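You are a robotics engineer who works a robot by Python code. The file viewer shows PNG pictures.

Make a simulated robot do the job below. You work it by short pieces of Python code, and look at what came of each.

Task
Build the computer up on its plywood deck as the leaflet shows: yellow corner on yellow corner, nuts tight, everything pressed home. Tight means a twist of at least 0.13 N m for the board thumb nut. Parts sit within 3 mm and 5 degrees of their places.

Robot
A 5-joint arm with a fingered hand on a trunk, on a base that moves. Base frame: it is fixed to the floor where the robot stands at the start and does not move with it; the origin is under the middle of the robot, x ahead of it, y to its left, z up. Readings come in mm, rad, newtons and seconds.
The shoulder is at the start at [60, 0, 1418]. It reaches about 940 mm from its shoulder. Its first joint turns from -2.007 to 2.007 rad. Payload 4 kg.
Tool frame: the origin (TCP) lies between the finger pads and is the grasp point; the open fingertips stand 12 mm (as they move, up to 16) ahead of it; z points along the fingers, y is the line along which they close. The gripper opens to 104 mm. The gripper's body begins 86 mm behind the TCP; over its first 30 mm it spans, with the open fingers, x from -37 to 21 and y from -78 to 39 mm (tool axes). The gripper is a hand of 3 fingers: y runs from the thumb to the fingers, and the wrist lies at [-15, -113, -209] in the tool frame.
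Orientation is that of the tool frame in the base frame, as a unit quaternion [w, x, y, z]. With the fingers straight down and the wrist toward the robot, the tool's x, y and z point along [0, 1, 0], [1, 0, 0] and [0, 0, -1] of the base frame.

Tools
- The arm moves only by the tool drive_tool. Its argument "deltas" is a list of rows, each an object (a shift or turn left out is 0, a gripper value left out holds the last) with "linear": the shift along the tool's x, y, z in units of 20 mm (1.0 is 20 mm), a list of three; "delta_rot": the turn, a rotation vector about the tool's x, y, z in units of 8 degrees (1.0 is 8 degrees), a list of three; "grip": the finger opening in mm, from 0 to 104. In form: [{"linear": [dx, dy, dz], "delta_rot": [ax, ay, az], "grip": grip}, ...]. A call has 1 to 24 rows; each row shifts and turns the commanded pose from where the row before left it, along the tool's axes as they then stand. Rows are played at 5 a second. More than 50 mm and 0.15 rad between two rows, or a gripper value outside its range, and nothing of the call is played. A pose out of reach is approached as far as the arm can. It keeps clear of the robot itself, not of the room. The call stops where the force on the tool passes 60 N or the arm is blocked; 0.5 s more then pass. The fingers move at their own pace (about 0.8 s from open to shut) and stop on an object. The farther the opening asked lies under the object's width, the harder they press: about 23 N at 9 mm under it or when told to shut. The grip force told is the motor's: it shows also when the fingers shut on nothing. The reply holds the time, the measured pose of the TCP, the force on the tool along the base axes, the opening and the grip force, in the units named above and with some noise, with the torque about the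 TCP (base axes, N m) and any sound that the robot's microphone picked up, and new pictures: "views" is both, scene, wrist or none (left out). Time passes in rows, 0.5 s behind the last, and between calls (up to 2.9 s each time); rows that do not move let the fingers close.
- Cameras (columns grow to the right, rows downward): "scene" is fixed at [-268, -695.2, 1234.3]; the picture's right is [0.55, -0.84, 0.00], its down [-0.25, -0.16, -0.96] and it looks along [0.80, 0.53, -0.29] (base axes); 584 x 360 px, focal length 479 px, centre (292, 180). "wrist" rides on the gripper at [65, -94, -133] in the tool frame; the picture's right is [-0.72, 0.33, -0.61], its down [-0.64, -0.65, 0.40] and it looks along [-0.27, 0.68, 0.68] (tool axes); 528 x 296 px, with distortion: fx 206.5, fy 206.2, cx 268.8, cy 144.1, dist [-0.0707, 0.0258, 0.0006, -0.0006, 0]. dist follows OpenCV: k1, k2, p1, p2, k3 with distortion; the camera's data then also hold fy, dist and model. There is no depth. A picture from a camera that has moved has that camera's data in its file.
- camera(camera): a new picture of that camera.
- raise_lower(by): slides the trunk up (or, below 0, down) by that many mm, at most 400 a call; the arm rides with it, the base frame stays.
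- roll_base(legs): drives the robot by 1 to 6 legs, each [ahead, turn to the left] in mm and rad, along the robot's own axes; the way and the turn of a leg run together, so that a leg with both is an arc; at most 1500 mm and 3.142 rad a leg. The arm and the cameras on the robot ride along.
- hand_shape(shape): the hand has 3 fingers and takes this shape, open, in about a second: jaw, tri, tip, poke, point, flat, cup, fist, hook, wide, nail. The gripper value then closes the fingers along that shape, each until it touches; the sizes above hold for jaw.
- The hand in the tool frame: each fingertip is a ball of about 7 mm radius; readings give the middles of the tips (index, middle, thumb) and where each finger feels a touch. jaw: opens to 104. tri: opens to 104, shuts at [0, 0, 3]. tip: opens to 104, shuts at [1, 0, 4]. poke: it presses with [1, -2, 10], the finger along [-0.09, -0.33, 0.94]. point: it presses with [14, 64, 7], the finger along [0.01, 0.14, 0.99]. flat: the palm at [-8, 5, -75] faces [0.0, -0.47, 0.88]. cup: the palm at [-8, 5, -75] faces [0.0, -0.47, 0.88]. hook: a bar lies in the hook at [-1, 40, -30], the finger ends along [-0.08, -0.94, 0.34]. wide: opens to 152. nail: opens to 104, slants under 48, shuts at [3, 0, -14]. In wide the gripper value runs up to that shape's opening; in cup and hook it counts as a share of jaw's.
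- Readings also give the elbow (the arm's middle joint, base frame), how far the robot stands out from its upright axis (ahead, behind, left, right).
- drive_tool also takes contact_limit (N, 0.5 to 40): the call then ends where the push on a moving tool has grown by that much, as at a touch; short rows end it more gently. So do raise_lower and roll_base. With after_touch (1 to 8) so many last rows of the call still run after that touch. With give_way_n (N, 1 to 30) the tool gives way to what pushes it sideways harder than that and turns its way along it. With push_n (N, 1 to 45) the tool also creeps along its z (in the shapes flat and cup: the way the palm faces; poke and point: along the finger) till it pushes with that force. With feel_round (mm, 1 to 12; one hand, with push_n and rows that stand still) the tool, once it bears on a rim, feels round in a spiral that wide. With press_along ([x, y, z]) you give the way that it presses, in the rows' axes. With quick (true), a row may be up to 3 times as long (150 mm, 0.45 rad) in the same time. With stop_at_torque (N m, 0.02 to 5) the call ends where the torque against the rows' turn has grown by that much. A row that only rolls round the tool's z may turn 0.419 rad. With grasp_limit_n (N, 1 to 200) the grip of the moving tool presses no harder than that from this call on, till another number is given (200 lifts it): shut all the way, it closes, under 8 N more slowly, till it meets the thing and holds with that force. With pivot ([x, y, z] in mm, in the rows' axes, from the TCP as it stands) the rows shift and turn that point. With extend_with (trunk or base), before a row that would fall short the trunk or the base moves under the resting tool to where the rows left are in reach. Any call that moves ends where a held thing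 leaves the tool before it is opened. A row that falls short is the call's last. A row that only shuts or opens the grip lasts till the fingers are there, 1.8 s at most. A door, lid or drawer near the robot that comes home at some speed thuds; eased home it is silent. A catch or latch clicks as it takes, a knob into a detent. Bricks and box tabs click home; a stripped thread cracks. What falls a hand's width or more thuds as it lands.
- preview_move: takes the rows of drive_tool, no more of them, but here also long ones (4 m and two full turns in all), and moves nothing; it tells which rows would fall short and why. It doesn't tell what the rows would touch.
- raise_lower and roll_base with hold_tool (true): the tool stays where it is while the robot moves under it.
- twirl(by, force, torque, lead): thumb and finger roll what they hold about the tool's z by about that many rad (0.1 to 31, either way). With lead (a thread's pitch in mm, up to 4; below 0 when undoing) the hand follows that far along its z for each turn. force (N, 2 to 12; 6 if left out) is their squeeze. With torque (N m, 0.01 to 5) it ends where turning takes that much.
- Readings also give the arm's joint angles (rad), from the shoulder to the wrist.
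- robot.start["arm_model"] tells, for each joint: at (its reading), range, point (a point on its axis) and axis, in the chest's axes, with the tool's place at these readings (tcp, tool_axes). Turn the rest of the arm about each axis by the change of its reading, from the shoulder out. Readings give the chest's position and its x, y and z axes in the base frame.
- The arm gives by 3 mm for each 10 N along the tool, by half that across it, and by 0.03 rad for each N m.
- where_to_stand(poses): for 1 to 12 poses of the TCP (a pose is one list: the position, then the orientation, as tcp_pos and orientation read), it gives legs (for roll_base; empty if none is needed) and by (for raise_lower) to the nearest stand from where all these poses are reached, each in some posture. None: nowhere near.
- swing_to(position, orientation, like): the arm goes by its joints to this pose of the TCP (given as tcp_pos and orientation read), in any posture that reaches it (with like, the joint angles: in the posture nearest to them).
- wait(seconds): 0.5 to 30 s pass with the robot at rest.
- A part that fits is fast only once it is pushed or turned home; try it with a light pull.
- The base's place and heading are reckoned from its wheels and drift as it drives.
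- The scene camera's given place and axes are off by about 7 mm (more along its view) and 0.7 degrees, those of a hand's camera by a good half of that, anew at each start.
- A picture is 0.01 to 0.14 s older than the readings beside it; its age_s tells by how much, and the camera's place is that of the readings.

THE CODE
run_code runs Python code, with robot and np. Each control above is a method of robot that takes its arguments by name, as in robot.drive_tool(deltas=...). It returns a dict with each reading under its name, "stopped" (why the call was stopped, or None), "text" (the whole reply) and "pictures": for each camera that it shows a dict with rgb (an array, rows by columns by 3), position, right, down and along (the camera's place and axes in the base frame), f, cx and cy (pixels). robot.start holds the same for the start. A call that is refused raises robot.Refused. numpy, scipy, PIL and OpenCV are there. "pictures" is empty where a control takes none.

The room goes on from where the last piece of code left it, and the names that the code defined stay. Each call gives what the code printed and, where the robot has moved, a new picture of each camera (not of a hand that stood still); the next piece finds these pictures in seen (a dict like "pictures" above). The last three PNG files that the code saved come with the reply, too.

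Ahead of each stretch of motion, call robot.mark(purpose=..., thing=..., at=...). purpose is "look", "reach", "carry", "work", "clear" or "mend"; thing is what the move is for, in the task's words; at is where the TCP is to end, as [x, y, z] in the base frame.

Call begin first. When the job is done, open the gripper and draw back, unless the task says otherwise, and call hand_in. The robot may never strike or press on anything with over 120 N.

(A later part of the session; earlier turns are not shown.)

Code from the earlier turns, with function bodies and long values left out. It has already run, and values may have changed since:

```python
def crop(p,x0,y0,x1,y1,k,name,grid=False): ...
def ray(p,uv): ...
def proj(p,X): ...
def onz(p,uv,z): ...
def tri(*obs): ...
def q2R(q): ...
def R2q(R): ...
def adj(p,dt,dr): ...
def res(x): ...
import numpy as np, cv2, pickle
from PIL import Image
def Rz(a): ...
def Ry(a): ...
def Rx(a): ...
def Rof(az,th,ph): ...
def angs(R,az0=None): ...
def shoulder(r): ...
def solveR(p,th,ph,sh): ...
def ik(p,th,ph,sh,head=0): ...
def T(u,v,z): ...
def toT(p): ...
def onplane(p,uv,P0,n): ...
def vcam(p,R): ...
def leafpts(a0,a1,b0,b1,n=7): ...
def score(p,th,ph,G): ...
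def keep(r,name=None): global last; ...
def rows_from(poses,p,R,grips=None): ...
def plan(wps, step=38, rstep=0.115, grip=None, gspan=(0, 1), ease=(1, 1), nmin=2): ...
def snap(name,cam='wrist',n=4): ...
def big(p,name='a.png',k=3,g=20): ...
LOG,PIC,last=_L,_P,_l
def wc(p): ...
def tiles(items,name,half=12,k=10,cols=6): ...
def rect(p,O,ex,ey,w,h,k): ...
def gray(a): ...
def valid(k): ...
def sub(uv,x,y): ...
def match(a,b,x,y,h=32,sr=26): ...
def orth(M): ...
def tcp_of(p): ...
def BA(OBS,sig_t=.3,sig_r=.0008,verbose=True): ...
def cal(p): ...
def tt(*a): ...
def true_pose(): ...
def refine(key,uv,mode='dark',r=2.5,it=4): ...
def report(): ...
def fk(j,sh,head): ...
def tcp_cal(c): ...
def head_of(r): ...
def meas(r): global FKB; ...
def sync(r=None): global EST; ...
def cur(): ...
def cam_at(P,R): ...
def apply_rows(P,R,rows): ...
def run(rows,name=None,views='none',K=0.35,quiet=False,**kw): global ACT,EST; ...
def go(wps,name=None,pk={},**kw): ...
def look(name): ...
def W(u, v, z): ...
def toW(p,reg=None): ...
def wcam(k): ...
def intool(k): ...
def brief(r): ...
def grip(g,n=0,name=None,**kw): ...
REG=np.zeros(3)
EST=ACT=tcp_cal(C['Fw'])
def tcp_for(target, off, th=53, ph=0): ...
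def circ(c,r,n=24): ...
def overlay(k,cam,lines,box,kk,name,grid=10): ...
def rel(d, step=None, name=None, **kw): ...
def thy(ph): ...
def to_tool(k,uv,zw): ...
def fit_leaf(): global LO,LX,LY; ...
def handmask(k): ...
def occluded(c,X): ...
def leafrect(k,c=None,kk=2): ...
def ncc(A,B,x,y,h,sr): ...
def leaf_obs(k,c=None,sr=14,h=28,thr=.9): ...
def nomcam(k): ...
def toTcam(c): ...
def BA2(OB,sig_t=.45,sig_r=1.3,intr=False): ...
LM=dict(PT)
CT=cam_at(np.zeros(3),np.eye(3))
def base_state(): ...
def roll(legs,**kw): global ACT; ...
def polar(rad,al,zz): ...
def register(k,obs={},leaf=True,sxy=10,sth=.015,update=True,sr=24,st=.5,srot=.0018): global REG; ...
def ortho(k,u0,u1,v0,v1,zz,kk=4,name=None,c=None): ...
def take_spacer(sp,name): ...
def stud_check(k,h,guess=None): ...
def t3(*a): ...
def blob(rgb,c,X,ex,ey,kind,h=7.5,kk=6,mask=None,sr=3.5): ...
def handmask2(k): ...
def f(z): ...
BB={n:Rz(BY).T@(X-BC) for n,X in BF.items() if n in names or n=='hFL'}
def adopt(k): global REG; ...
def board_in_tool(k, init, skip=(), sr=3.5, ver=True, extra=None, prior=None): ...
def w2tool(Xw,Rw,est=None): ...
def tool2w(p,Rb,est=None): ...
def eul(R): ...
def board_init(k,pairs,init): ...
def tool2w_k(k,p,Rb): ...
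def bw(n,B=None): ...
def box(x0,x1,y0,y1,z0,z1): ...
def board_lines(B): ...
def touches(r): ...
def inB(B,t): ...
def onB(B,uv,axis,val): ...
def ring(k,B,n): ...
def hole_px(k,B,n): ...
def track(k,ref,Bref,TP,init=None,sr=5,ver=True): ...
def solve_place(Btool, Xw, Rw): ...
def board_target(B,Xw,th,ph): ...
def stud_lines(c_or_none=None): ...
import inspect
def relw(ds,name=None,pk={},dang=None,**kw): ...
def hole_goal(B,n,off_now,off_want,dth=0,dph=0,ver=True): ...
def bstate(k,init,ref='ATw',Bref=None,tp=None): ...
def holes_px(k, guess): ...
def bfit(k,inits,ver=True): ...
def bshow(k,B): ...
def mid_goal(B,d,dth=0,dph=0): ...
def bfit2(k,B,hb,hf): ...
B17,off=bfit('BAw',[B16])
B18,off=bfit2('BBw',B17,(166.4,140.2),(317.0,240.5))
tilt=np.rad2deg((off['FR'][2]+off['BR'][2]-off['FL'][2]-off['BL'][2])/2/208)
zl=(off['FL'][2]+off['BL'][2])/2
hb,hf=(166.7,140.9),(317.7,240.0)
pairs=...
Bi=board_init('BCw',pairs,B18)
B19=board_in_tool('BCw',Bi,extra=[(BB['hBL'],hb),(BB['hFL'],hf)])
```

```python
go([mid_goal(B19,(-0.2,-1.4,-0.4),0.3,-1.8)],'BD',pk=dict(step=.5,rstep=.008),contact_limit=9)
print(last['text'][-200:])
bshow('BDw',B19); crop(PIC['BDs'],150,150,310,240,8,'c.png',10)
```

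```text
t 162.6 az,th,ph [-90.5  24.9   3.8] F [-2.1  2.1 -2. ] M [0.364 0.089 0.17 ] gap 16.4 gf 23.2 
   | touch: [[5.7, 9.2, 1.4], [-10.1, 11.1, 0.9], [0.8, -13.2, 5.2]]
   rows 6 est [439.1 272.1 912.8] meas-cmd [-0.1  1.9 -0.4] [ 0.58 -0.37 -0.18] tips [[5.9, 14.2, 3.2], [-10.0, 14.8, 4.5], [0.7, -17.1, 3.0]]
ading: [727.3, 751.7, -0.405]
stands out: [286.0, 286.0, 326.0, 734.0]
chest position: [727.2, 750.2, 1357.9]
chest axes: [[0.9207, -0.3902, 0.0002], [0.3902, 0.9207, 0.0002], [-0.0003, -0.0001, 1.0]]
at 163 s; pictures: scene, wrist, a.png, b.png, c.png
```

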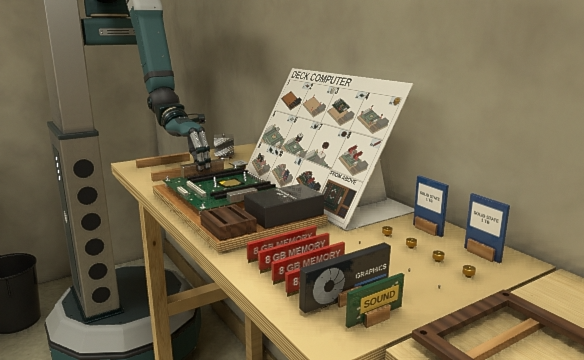

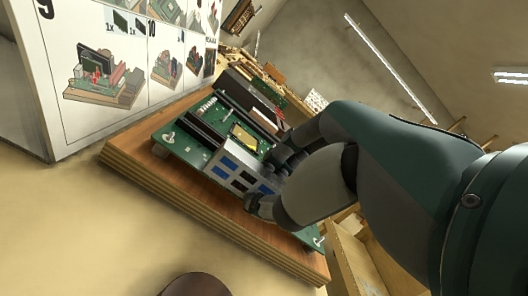

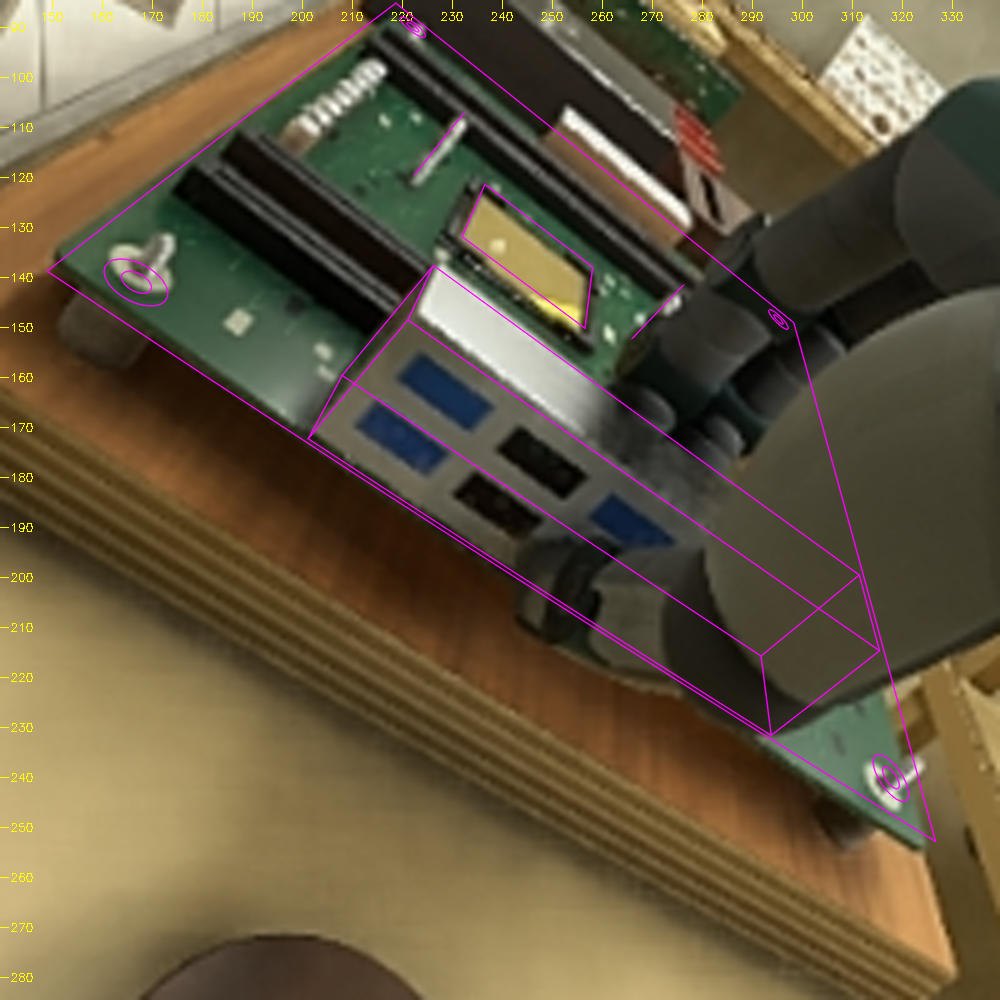

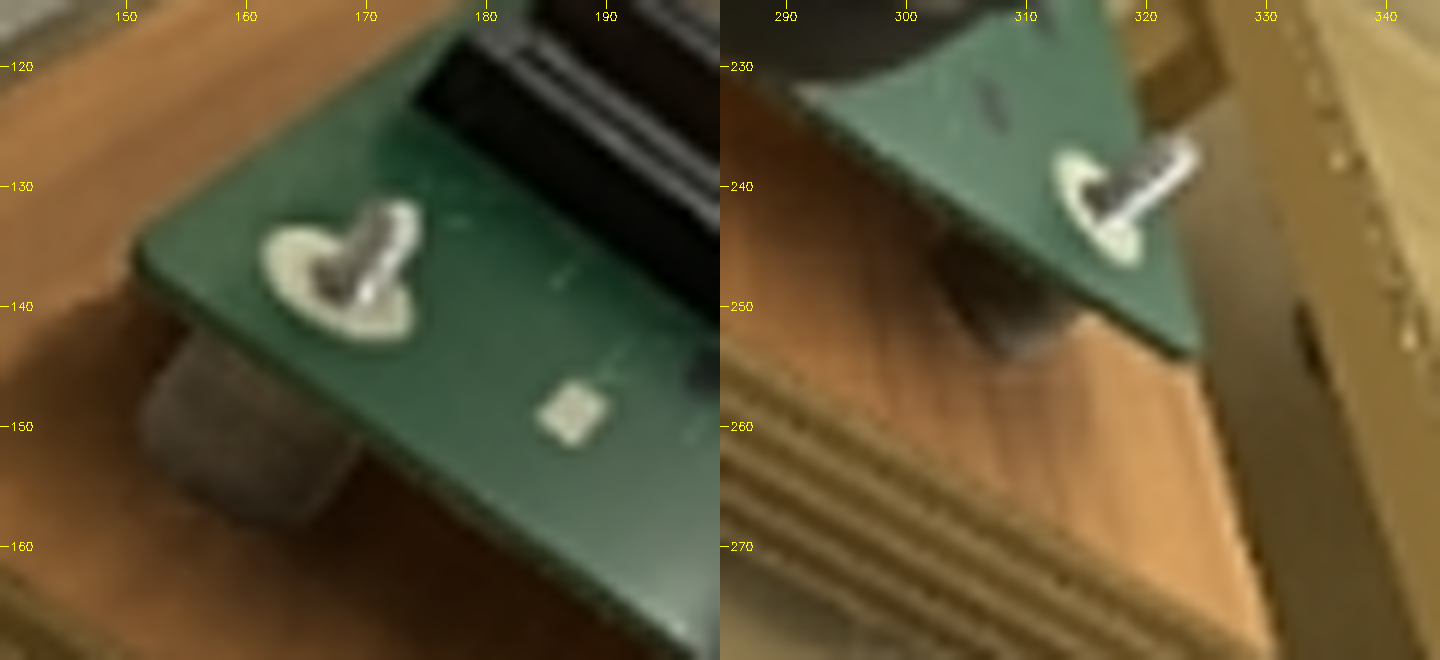

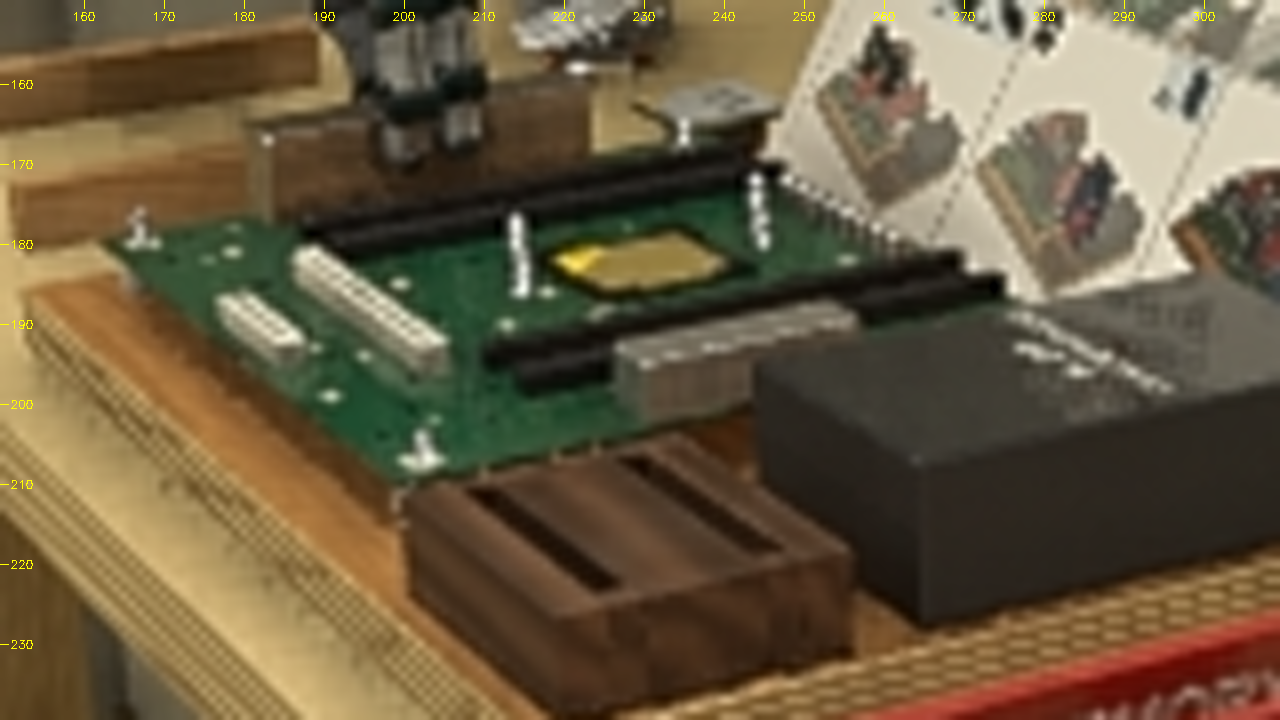

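```python
shW=toW(shoulder(last))
pe=W(434,500,1050)
robot.mark(purpose='clear',thing='board',at=list(pe))
grip(34,2)
p,R,a=cur()
wps=[(p+Rz(REG[2])@T(0,2,45),np.rad2deg(a[1])+2,2),(W(437,340,1010),38,0),(pe,53,0)]
go(wps,'BE')
big(PIC['BEw'],'a.png'); crop(PIC['BEs'],150,150,310,240,8,'c.png',10)
```

```text
t 164.2 az,th,ph [-90.6  24.8   3.7] F [-1.3  0.1  0.6] M [-0.015 -0.017  0.   ] gap 32.6 gf 0.1 
   | mean force: [0.04, 1.15, -0.17]
   rows 3 est [438.5 272.1 912.7] meas-cmd [-1.6 -0.1 -0.3] [ 0.48 -0.15 -0.22] tips [[5.9, 24.0, 4.0], [-11.5, 23.7, 3.7], [-0.5, -25.3, 2.8]]
t 167.0 az,th,ph [-91.2  53.3   0. ] F [-0.7 -0.3 -0.8] M [-0.032 -0.003  0.01 ] gap 32.8 gf 0.1 
   rows 10 est [ 433.9  499.6 1050.6] meas-cmd [-0.4 -1.3  1.7] [ 0.23  0.01 -0.1 ] tips [[5.9, 24.0, 4.0], [-11.5, 23.7, 3.7], [-0.5, -25.3, 2.8]]
at 167 s; pictures: scene, wrist, a.png, c.png
```

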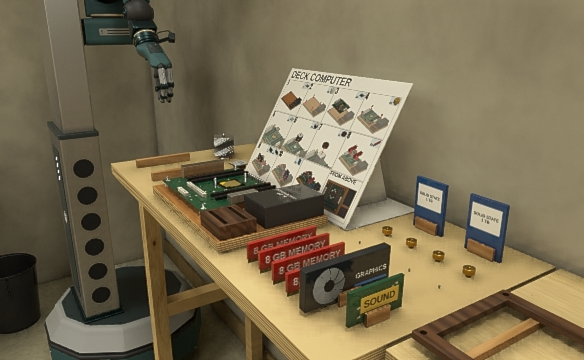

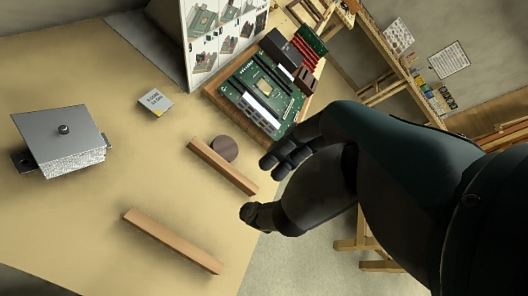

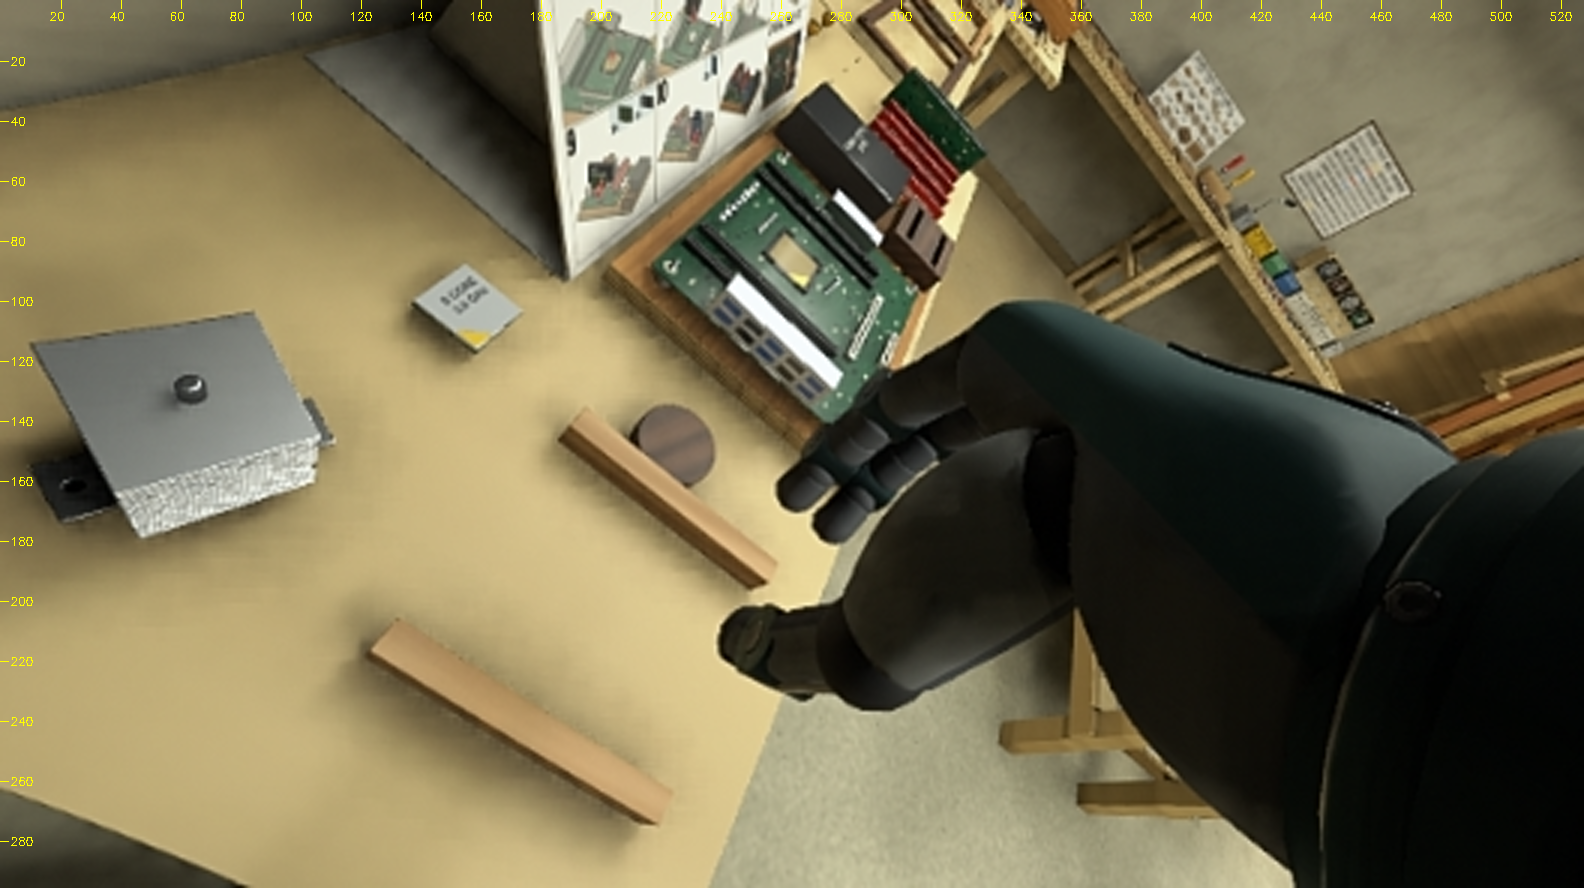

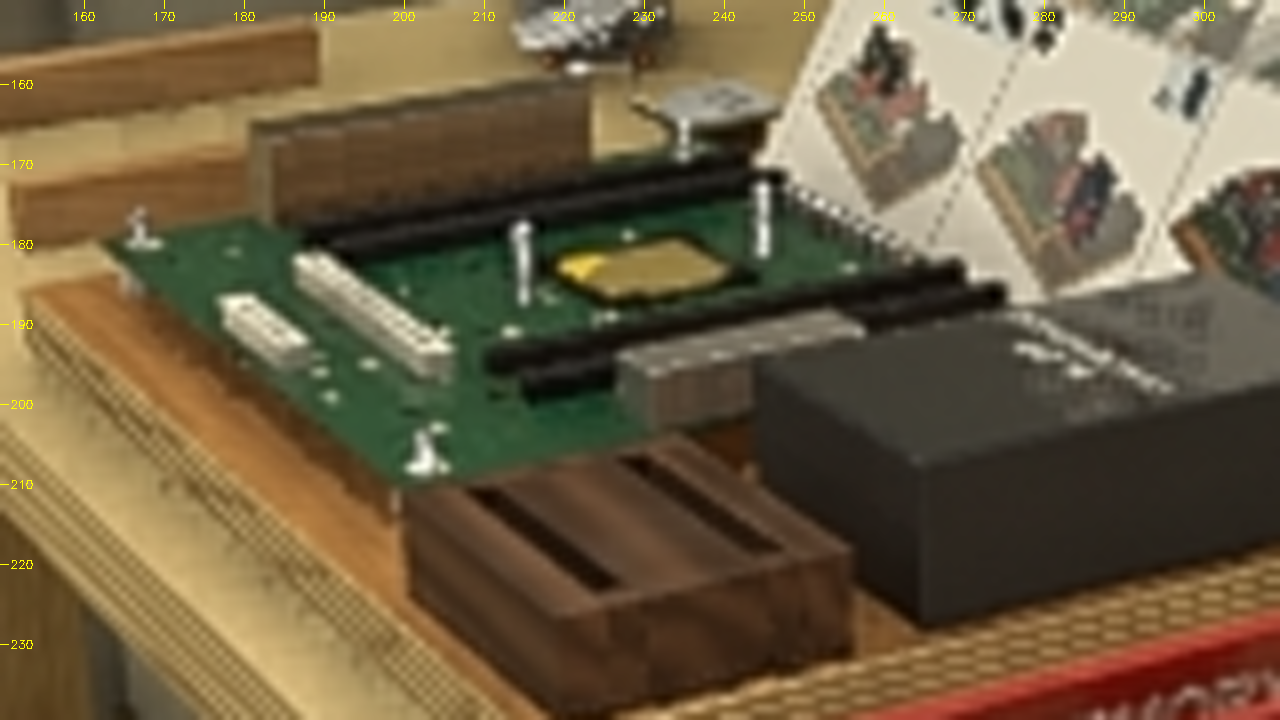

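```python
register('BEw',update=False)
c=wcam('BEw')
for uv in [(334,248),(360,268),(356,100),(400,270)]: print(uv,onz(c,uv,0).round(0))
print([k for k in PIC.keys()])
print(base_state())
```

```text
reg BEw leaf 13 drift [-0.1  0.1] 0.11 extra [-0.03  0.02  0.03] [ 0.2 -0.1  0.2] rms 0.11 []
   tcp [ 433.1  499.3 1050.6] shoulder [ 427.8  970.9 1358.3] H -0.27
(334, 248) [-951. -163.    0.]
(360, 268) [-1342.  -161.     0.]
(356, 100) [-1109. -2827.     0.]
(400, 270) [-2123.  -461.     0.]
['As', 'Aw', 'A2s', 'A2w', 'Bs', 'Bw', 'Cs', 'Cw', '0w', '0s', 'Ds', 'Dw', 'Es', 'Ew', 'Fs', 'Fw', 'Gw', 'Gs', 'Hw', 'Hs', 'Iw', 'Is', 'Jw', 'Js', 'Kw', 'Ks', 'Lw', 'Ls', 'Mw', 'Ms', 'M2w', 'M2s', 'M3w', 'M3s', 'Nw', 'Ns', 'Ow', 'Os', 'Pw', 'Ps', 'Qw', 'Qs', 'Rw', 'Rs', 'Sw', 'Ss', 'Tw', 'Ts', 'Tgw', 'Tgs', 'Uw', 'Us', 'Vw', 'Vs', 'Xw', 'Xs', 'Yw', 'Ys', 'Zw', 'Zs', 'T4w', 'T4s', 'T4gw', 'T4gs', 'AAw', 'AAs', 'ABw', 'ABs', 'ACw', 'ACs', 'ADw', 'ADs', 'AEw', 'AEs', 'AFw', 'AFs', 'AGw', 'AGs', 'AHw', 'AHs', 'AIw', 'AIs', 'AJw', 'AJs', 'AKw', 'AKs', 'ALw', 'ALs', 'AMw', 'AMs', 'ANw', 'ANs', 'AOw', 'AOs', 'APw', 'APs', 'tmp', 'AQw', 'AQs', 'ARw', 'ARs', 'ASw', 'ASs', 'ATw', 'ATs', 'AUw', 'AUs', 'AVw', 'AVs', 'AWw', 'AWs', 'AXw', 'AXs', 'AYw', 'AYs', 'AZw', 'AZs', 'BAw', 'BAs', 'BBw', 'BBs', 'BCw', 'BCs', 'BDw', 'BDs', 'BEw', 'BEs']
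(array([367.758, 971.4  ]), np.float64(-0.004670101704239203))
at 167 s; pictures: none, as the robot has not moved
```

```python
robot.mark(purpose='reach',thing='thumb nut',at=list(W(614,-163,870)))
r=roll([[-408,0],[0,-np.pi/2+0.0047],[869,0],[122,0.611]])
print(r['stopped'])
```

```text
t 175.4 az,th,ph [-91.1  53.4  -0.1] F [ 0.9 -0.5  0. ] M [ 0.015  0.017 -0.01 ] gap 32.8 gf 0.0 STOP
   | stops so far: 1
   | stopped in leg 1: the robot was blocked (base on something outside, behind, 0.25 m up); the commanded pose is now the measured one
   base [-19.9 971.3] H -0.07 shoulder [  40.1  971.1 1357.9] tcp [  47.1  498.  1051.1] [286.0, 286.0, 326.0, 534.0]
stopped in leg 1: the robot was blocked (base on something outside, behind, 0.25 m up); the commanded pose is now the measured one
at 175 s; pictures: scene, wrist
```

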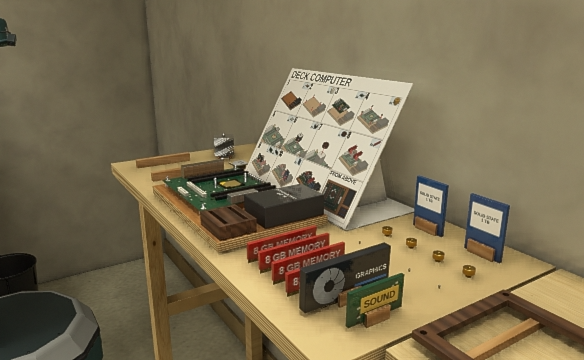

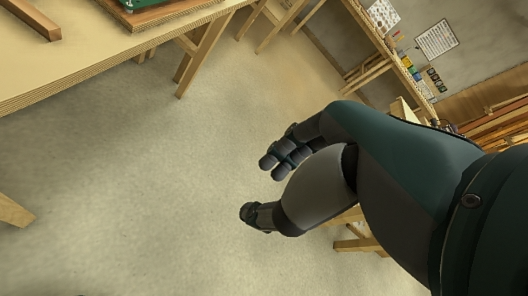

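```python
r=roll([[39.5,-np.deg2rad(90.6)],[955,0],[0,np.deg2rad(35.7)]])
print(r['stopped'])
```

```text
t 186.2 az,th,ph [-147.7   53.4   -0.1] F [0.6 0.1 0. ] M [ 0.025 -0.033  0.02 ] gap 32.8 gf 0.2 
   | stops so far: 1
   base [-37.3 -15. ] H -56.75 shoulder [  -4.6  -65.3 1357.1] tcp [-395.7 -331.1 1050.4] [286.0, 286.0, 326.0, 534.0]
None
at 186 s; pictures: scene, wrist
```

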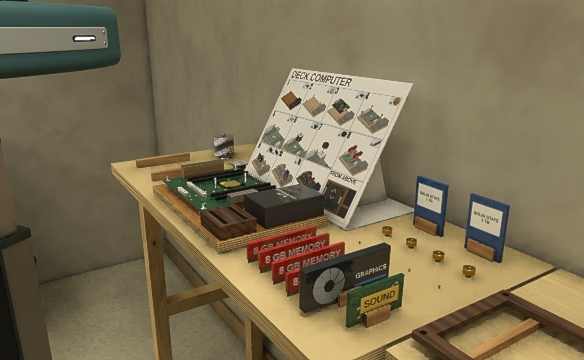

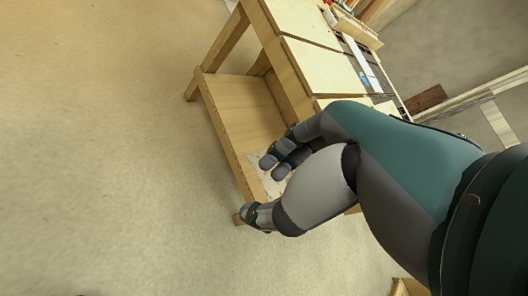

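```python
L=[]
for k in PIC:
    if k.endswith('w') and k!='0w':
        try: c=wcam(k)
        except Exception as e: continue
        for n in ['n1','n2','n3','n4']:
            d=LM[n]-c['position']
            if d@c['along']>0:
                uv=proj(c,LM[n])
                if 15<uv[0]<513 and 15<uv[1]<281 and d@c['along']/np.linalg.norm(d)>.5: L.append((round(np.linalg.norm(d)),k,n,uv.round(0),round(np.rad2deg(np.arcsin(-d[2]/np.linalg.norm(d))))))
L.sort(key=lambda x:x[0])
for l in L[:25]: print(l)
ims=[]
for l in L[:12]:
    x,y=l[3].astype(int); x=min(max(x,22),505); y=min(max(y,22),273)
    ims.append(cv2.resize(PIC[l[1]]['rgb'][y-22:y+22,x-22:x+22],None,fx=8,fy=8,interpolation=cv2.INTER_CUBIC))
Image.fromarray(np.vstack([np.hstack(ims[i:i+4]) for i in (0,4,8)])).save('a.png')
print({n:LM[n] for n in ['n1','n2','n3','n4']})
```

```text
(152, 'Gw', 'n3', array([156., 143.]), 63)
(154, 'Gw', 'n2', array([ 20., 127.]), 62)
(168, 'Fw', 'n3', array([151., 154.]), 66)
(170, 'Fw', 'n2', array([ 30., 144.]), 65)
(173, 'Gw', 'n4', array([235., 152.]), 52)
(179, 'Ew', 'n2', array([95., 60.]), 49)
(185, 'Ew', 'n3', array([187.,  85.]), 47)
(188, 'Fw', 'n4', array([226., 160.]), 55)
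(210, 'Ew', 'n4', array([248., 102.]), 40)
(214, 'Dw', 'n2', array([95., 98.]), 57)
(219, 'Dw', 'n3', array([173., 112.]), 55)
(240, 'Dw', 'n4', array([228., 123.]), 48)
(264, 'Mw', 'n1', array([308., 123.]), 31)
(264, 'M3w', 'n1', array([307., 122.]), 31)
(267, 'Lw', 'n1', array([309., 135.]), 28)
(269, 'M2w', 'n1', array([313., 140.]), 27)
(295, 'Kw', 'n1', array([281., 146.]), 36)
(301, 'M3w', 'n2', array([336., 142.]), 27)
(302, 'Mw', 'n2', array([337., 143.]), 27)
(303, 'Lw', 'n2', array([333., 163.]), 24)
(306, 'M2w', 'n2', array([335., 168.]), 24)
(328, 'Kw', 'n2', array([305., 170.]), 32)
(344, 'M3w', 'n3', array([361., 159.]), 23)
(345, 'Lw', 'n3', array([352., 186.]), 21)
(345, 'Mw', 'n3', array([361., 160.]), 23)
{'n1': array([ 614.043, -163.278,  873.536]), 'n2': array([ 613.642, -223.105,  873.485]), 'n3': array([ 612.856, -283.166,  873.686]), 'n4': array([ 612.45 , -343.153,  873.435])}
at 186 s; pictures: a.png
```

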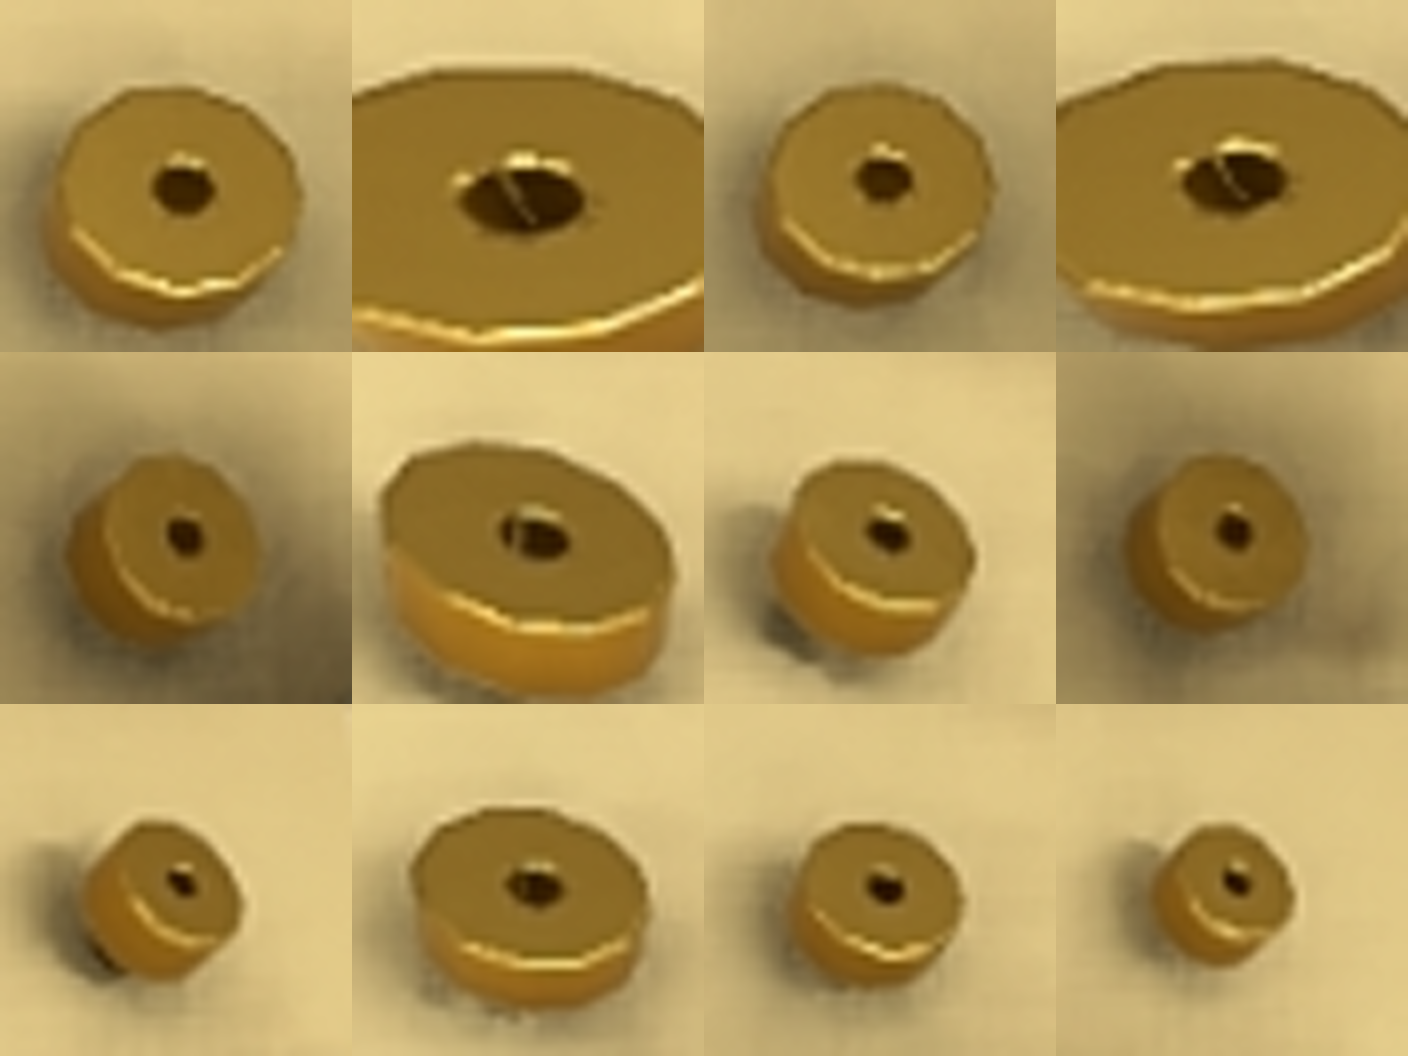

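```python
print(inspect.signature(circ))
def nut_lines(P,r=10,h=8,rc=5.5,H=14):
    P=np.array(P,float); t=np.linspace(0,2*np.pi,41); C=lambda r,z:P+np.c_[r*np.cos(t),r*np.sin(t),0*t+z]
    return [C(r,0),(C(r,-h),1),(C(rc,-H),2)]
ims=[]
for k,n in [('Gw','n3'),('Ew','n3'),('Ew','n4'),('Lw','n1'),('M2w','n1'),('M2w','n2')]:
    x,y=proj(wcam(k),LM[n]).astype(int); overlay(k,wcam(k),nut_lines(LM[n]),(x-22,y-18,x+18,y+22),12,'a.png',grid=False); ims.append(np.array(Image.open('a.png')))
Image.fromarray(np.vstack([np.hstack(ims[i:i+3]) for i in (0,3)])).save('a.png')
look('BF'); crop(PIC['BFs'],375,218,485,285,12,'b.png',10)
```

```text
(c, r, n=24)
at 186 s; pictures: a.png, b.png
```

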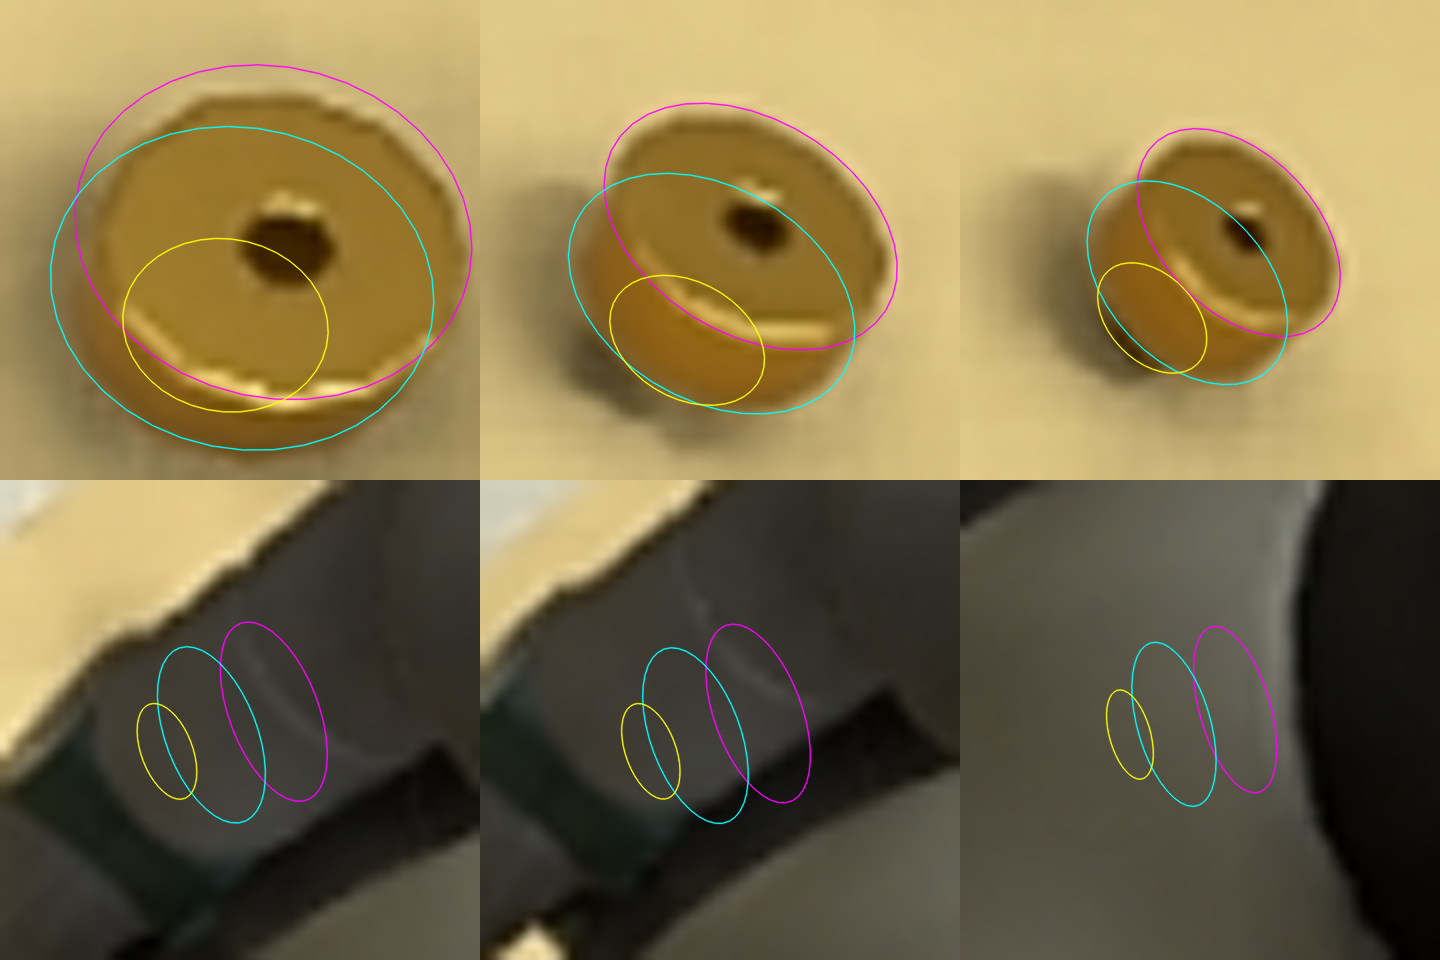

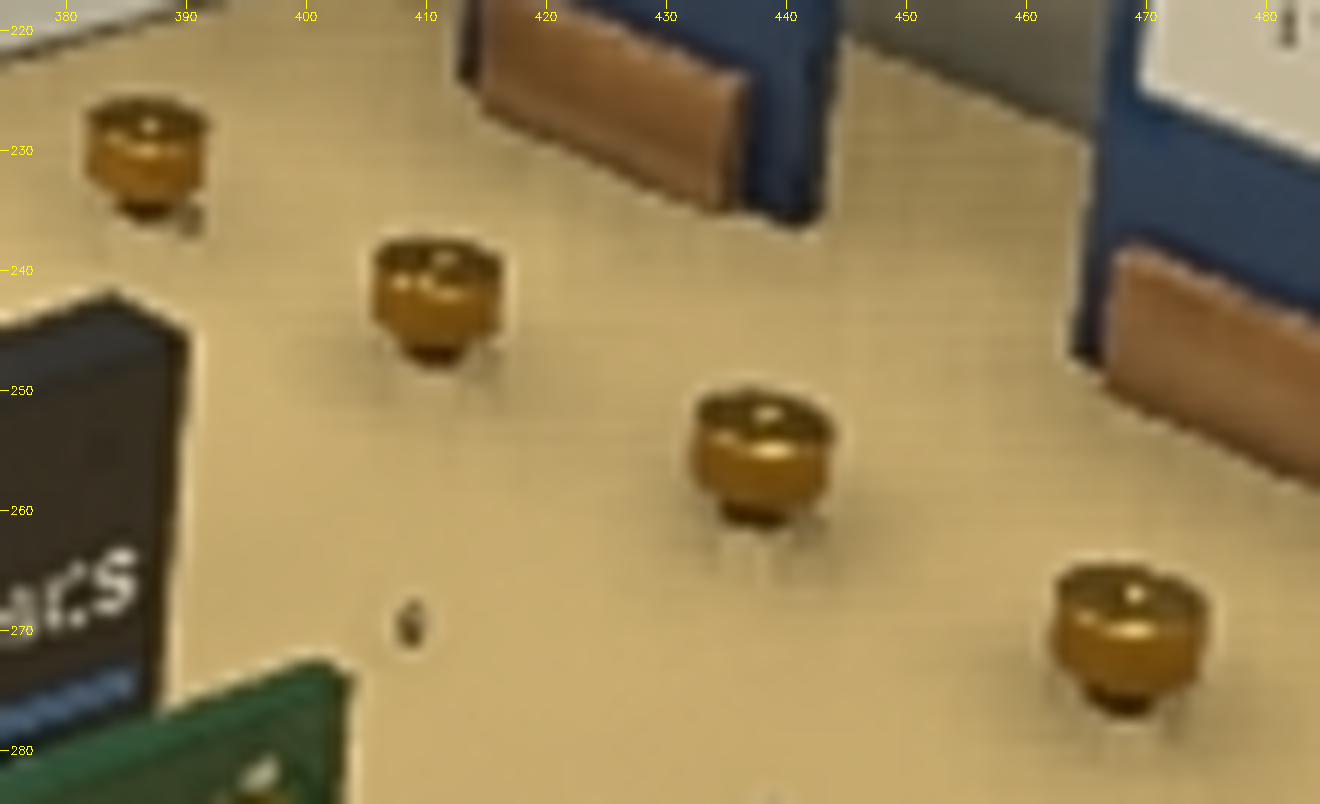

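```python
shW=toW(shoulder(last)); print(shW)
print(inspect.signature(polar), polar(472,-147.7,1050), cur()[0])
robot.mark(purpose='reach',thing='thumb nut',at=list(W(614,-163,874)))
wps=[(polar(r_,a_,z_),53,0) for r_,a_,z_ in [(472,-130,1050),(472,-110,1050),(475,-90,1050),(480,-70,1048),(495,-52,1040),(525,-36,1025),(570,-22,1000),(608,-13,965)]]+[(W(612,-163,925),53,0)]
rows=plan(wps,step=48,rstep=.142,grip=34,gspan=(0.05,.5)); print(len(rows))
print(robot.preview_move(deltas=rows[:24])['text'] if isinstance(rows,list) else type(rows))
```

```text
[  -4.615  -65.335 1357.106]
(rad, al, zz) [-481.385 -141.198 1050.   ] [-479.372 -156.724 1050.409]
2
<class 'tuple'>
at 186 s; pictures: none, as the robot has not moved
```

```python
print(len(rows[0]),type(rows[1])); print(robot.preview_move(deltas=rows[0][:24])['text'])
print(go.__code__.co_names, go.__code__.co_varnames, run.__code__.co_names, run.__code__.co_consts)
```

```text
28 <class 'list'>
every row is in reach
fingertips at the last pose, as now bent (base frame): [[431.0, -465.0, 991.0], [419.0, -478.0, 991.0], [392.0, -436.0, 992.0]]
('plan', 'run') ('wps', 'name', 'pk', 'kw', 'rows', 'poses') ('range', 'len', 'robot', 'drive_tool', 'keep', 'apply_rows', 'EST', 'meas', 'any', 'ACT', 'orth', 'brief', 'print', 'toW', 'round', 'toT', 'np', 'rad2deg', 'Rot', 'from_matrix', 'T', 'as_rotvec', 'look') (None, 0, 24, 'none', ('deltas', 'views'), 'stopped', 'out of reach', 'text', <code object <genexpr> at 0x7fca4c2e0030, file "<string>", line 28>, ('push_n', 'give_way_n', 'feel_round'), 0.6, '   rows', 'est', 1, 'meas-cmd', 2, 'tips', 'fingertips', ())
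at 186 s; pictures: scene, wrist
```

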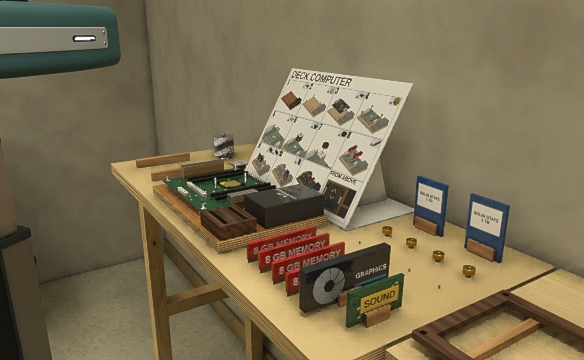

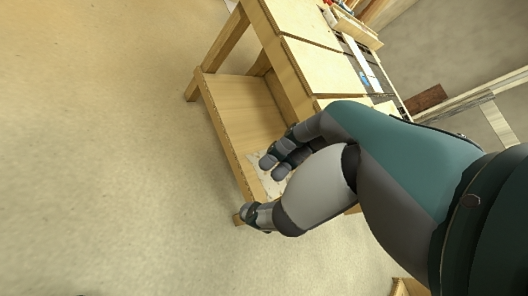

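```python
keep(robot.hand_shape(shape='tip')); sync(); ACT=EST
wps=[(polar(r_,a_,z_),53,0) for r_,a_,z_ in [(472,-130,1050),(472,-110,1050),(475,-90,1050),(480,-70,1048),(495,-52,1040),(520,-36,1025),(555,-22,1000)]]+[(W(590,-163,945),53,0)]
go(wps,'BG',pk=dict(step=48,rstep=.142,grip=34,gspan=(0.05,.5)),grasp_limit_n=8)
big(PIC['BGw'],'a.png')
try: register('BGw',sxy=30,sth=0.04,update=False)
except Exception as e: print(e)
```

```text
t 193.9 az,th,ph [-10.5  53.2   0.3] F [ 0.  -0.5  0.5] M [0.001 0.022 0.01 ] gap 33.3 gf 0.1 
   | stops so far: 1
   rows 27 est [ 589.9 -162.   944.7] meas-cmd [-0.4  2.7 -0.8] [ 0.23  0.11 -0.08] tips [[0.0, 23.7, 3.8], [-8.5, -4.0, -47.4], [-0.1, -25.1, 3.5]]
reg BGw leaf 16 drift [-12.3  -1.3] -0.62 extra [-0.28  0.16  0.32] [-0.2  1.  -0.7] rms 0.07 []
   tcp [ 603.7 -153.9  944.7] shoulder [  -4.2  -65.8 1358.1] H -56.8
at 194 s; pictures: scene, wrist, a.png
```

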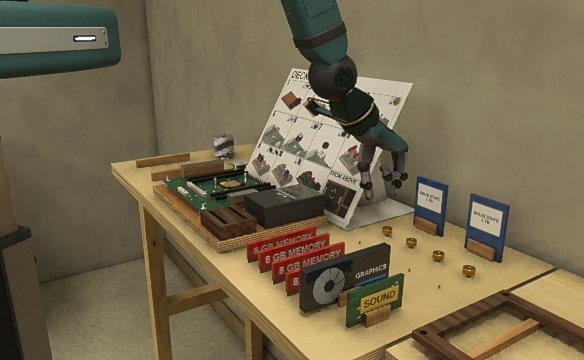

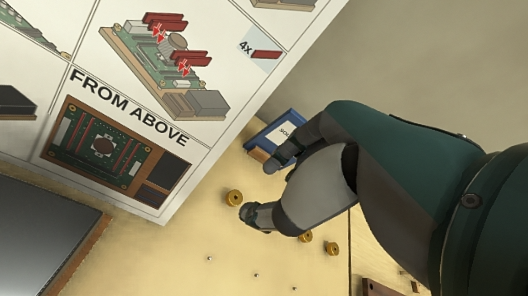

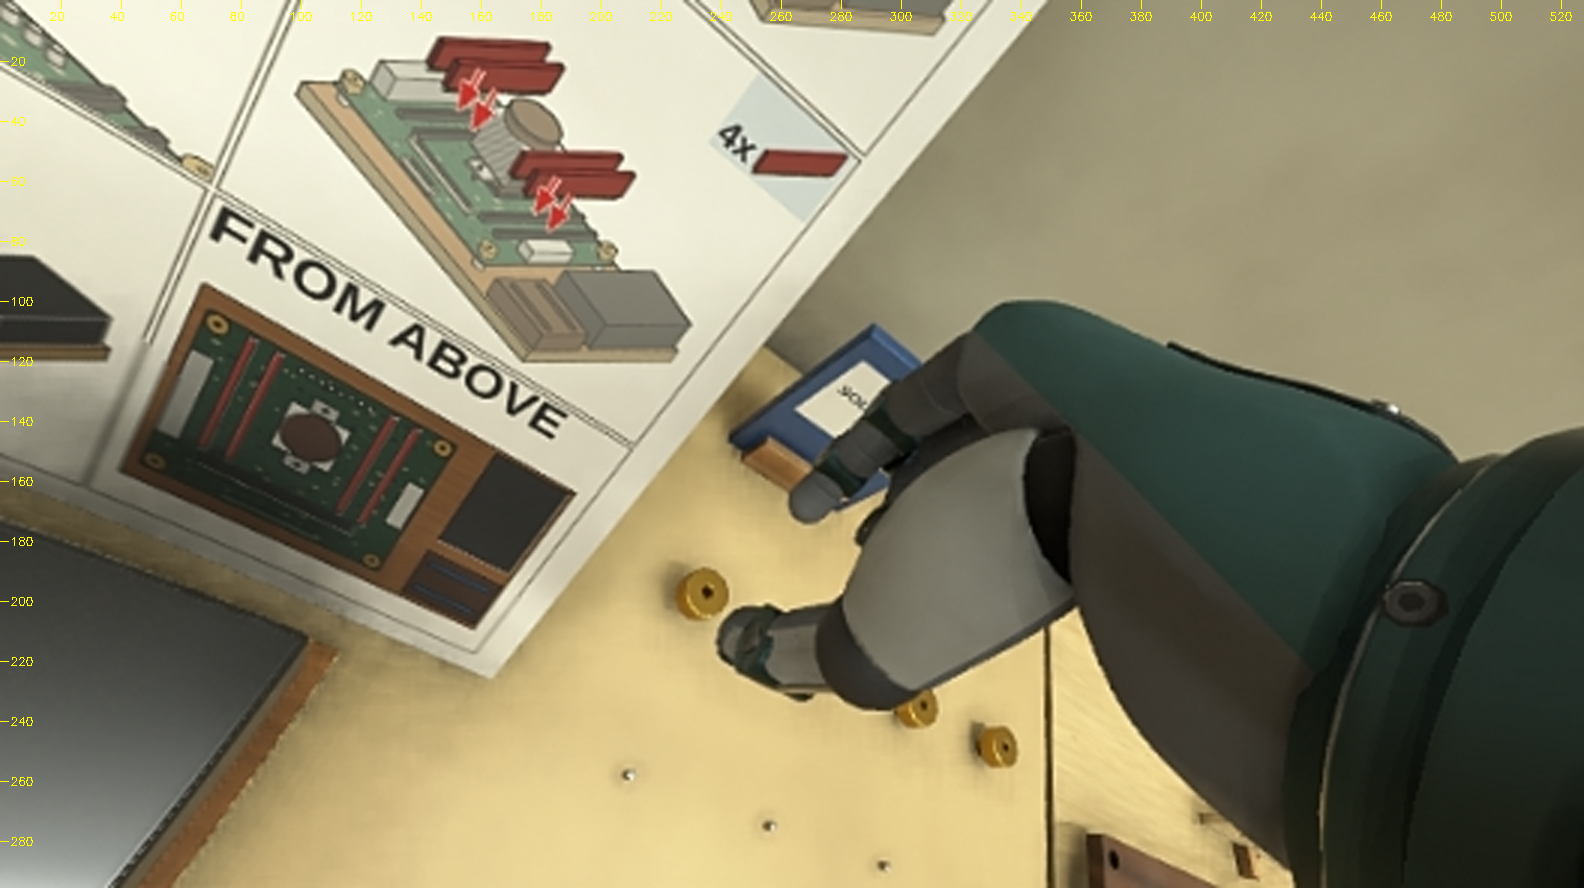

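```python
obs={n:refine('BGw',uv,'dark',3) for n,uv in [('n1',(235.3,196.8)),('n3',(307.3,234.8)),('n4',(333.6,248.6))]}
print(obs)
register('BGw',obs={},sxy=30,sth=0.04,update=True)
for n in obs: print(n,(onz(wcam('BGw'),obs[n],873.5)-LM[n]).round(2))
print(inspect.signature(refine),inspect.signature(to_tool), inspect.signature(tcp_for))
```

```text
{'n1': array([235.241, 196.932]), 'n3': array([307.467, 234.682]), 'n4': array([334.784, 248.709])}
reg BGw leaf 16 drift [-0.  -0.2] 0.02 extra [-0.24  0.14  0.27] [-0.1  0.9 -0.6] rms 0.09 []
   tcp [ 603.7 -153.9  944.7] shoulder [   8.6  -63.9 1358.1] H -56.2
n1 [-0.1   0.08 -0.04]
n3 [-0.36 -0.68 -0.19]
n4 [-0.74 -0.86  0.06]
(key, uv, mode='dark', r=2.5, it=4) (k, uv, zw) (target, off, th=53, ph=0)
at 194 s; pictures: none, as the robot has not moved
```

```python
NOFF=np.array([0.3,-0.8,0.5])
def nut_in_tool(k,guess_tool,z=None,r=3.5):
    uv=refine(k,proj(CT,np.array(guess_tool,float)),'dark',r); o=ray(CT,uv); p0=CT['position']; z=guess_tool[2] if z is None else z
    d=o if np.ndim(o)==1 else o[1]
    return p0+d*(z-p0[2])/d[2],uv
tg=tcp_for(W(*LM['n1']),NOFF)
go([(tg+[0,0,28],53,0),(tg,53,0)],'BH',pk=dict(step=22),contact_limit=None) if False else go([(tg+[0,0,28],53,0),(tg,53,0)],'BH',pk=dict(step=20))
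register('BHw',update=False)
uv=refine('BHw',proj(wcam('BHw'),LM['n1']),'dark',3.5); print(uv,to_tool('BHw',uv,873.5), onz(wcam('BHw'),uv,873.5)-LM['n1'])
crop(PIC['BHw'],215,140,315,240,9,'a.png',10)
```

```text
t 195.6 az,th,ph [-10.7  53.2   0.1] F [-0.8 -0.4 -0.3] M [-0.024 -0.021  0.04 ] gap 33.3 gf 0.1 
   | stops so far: 1
   rows 6 est [ 615.3 -163.6  874.1] meas-cmd [1.4 0.3 0.1] [ 0.14  0.17 -0.07] tips [[0.0, 23.7, 3.8], [-8.5, -4.0, -47.4], [-0.1, -25.1, 3.5]]
reg BHw leaf 5 drift [-0.6  1.4] -0.07 extra [ 0.12 -0.07 -0.13] [-0.  -0.1  0.1] rms 0.12 []
   tcp [ 616.1 -164.2  874.1] shoulder [   8.5  -64.  1358.1] H -56.21
[261.911 187.126] [ 0.578 -2.307  0.58 ] [ 0.015 -0.034 -0.036]
at 196 s; pictures: scene, wrist, a.png
```

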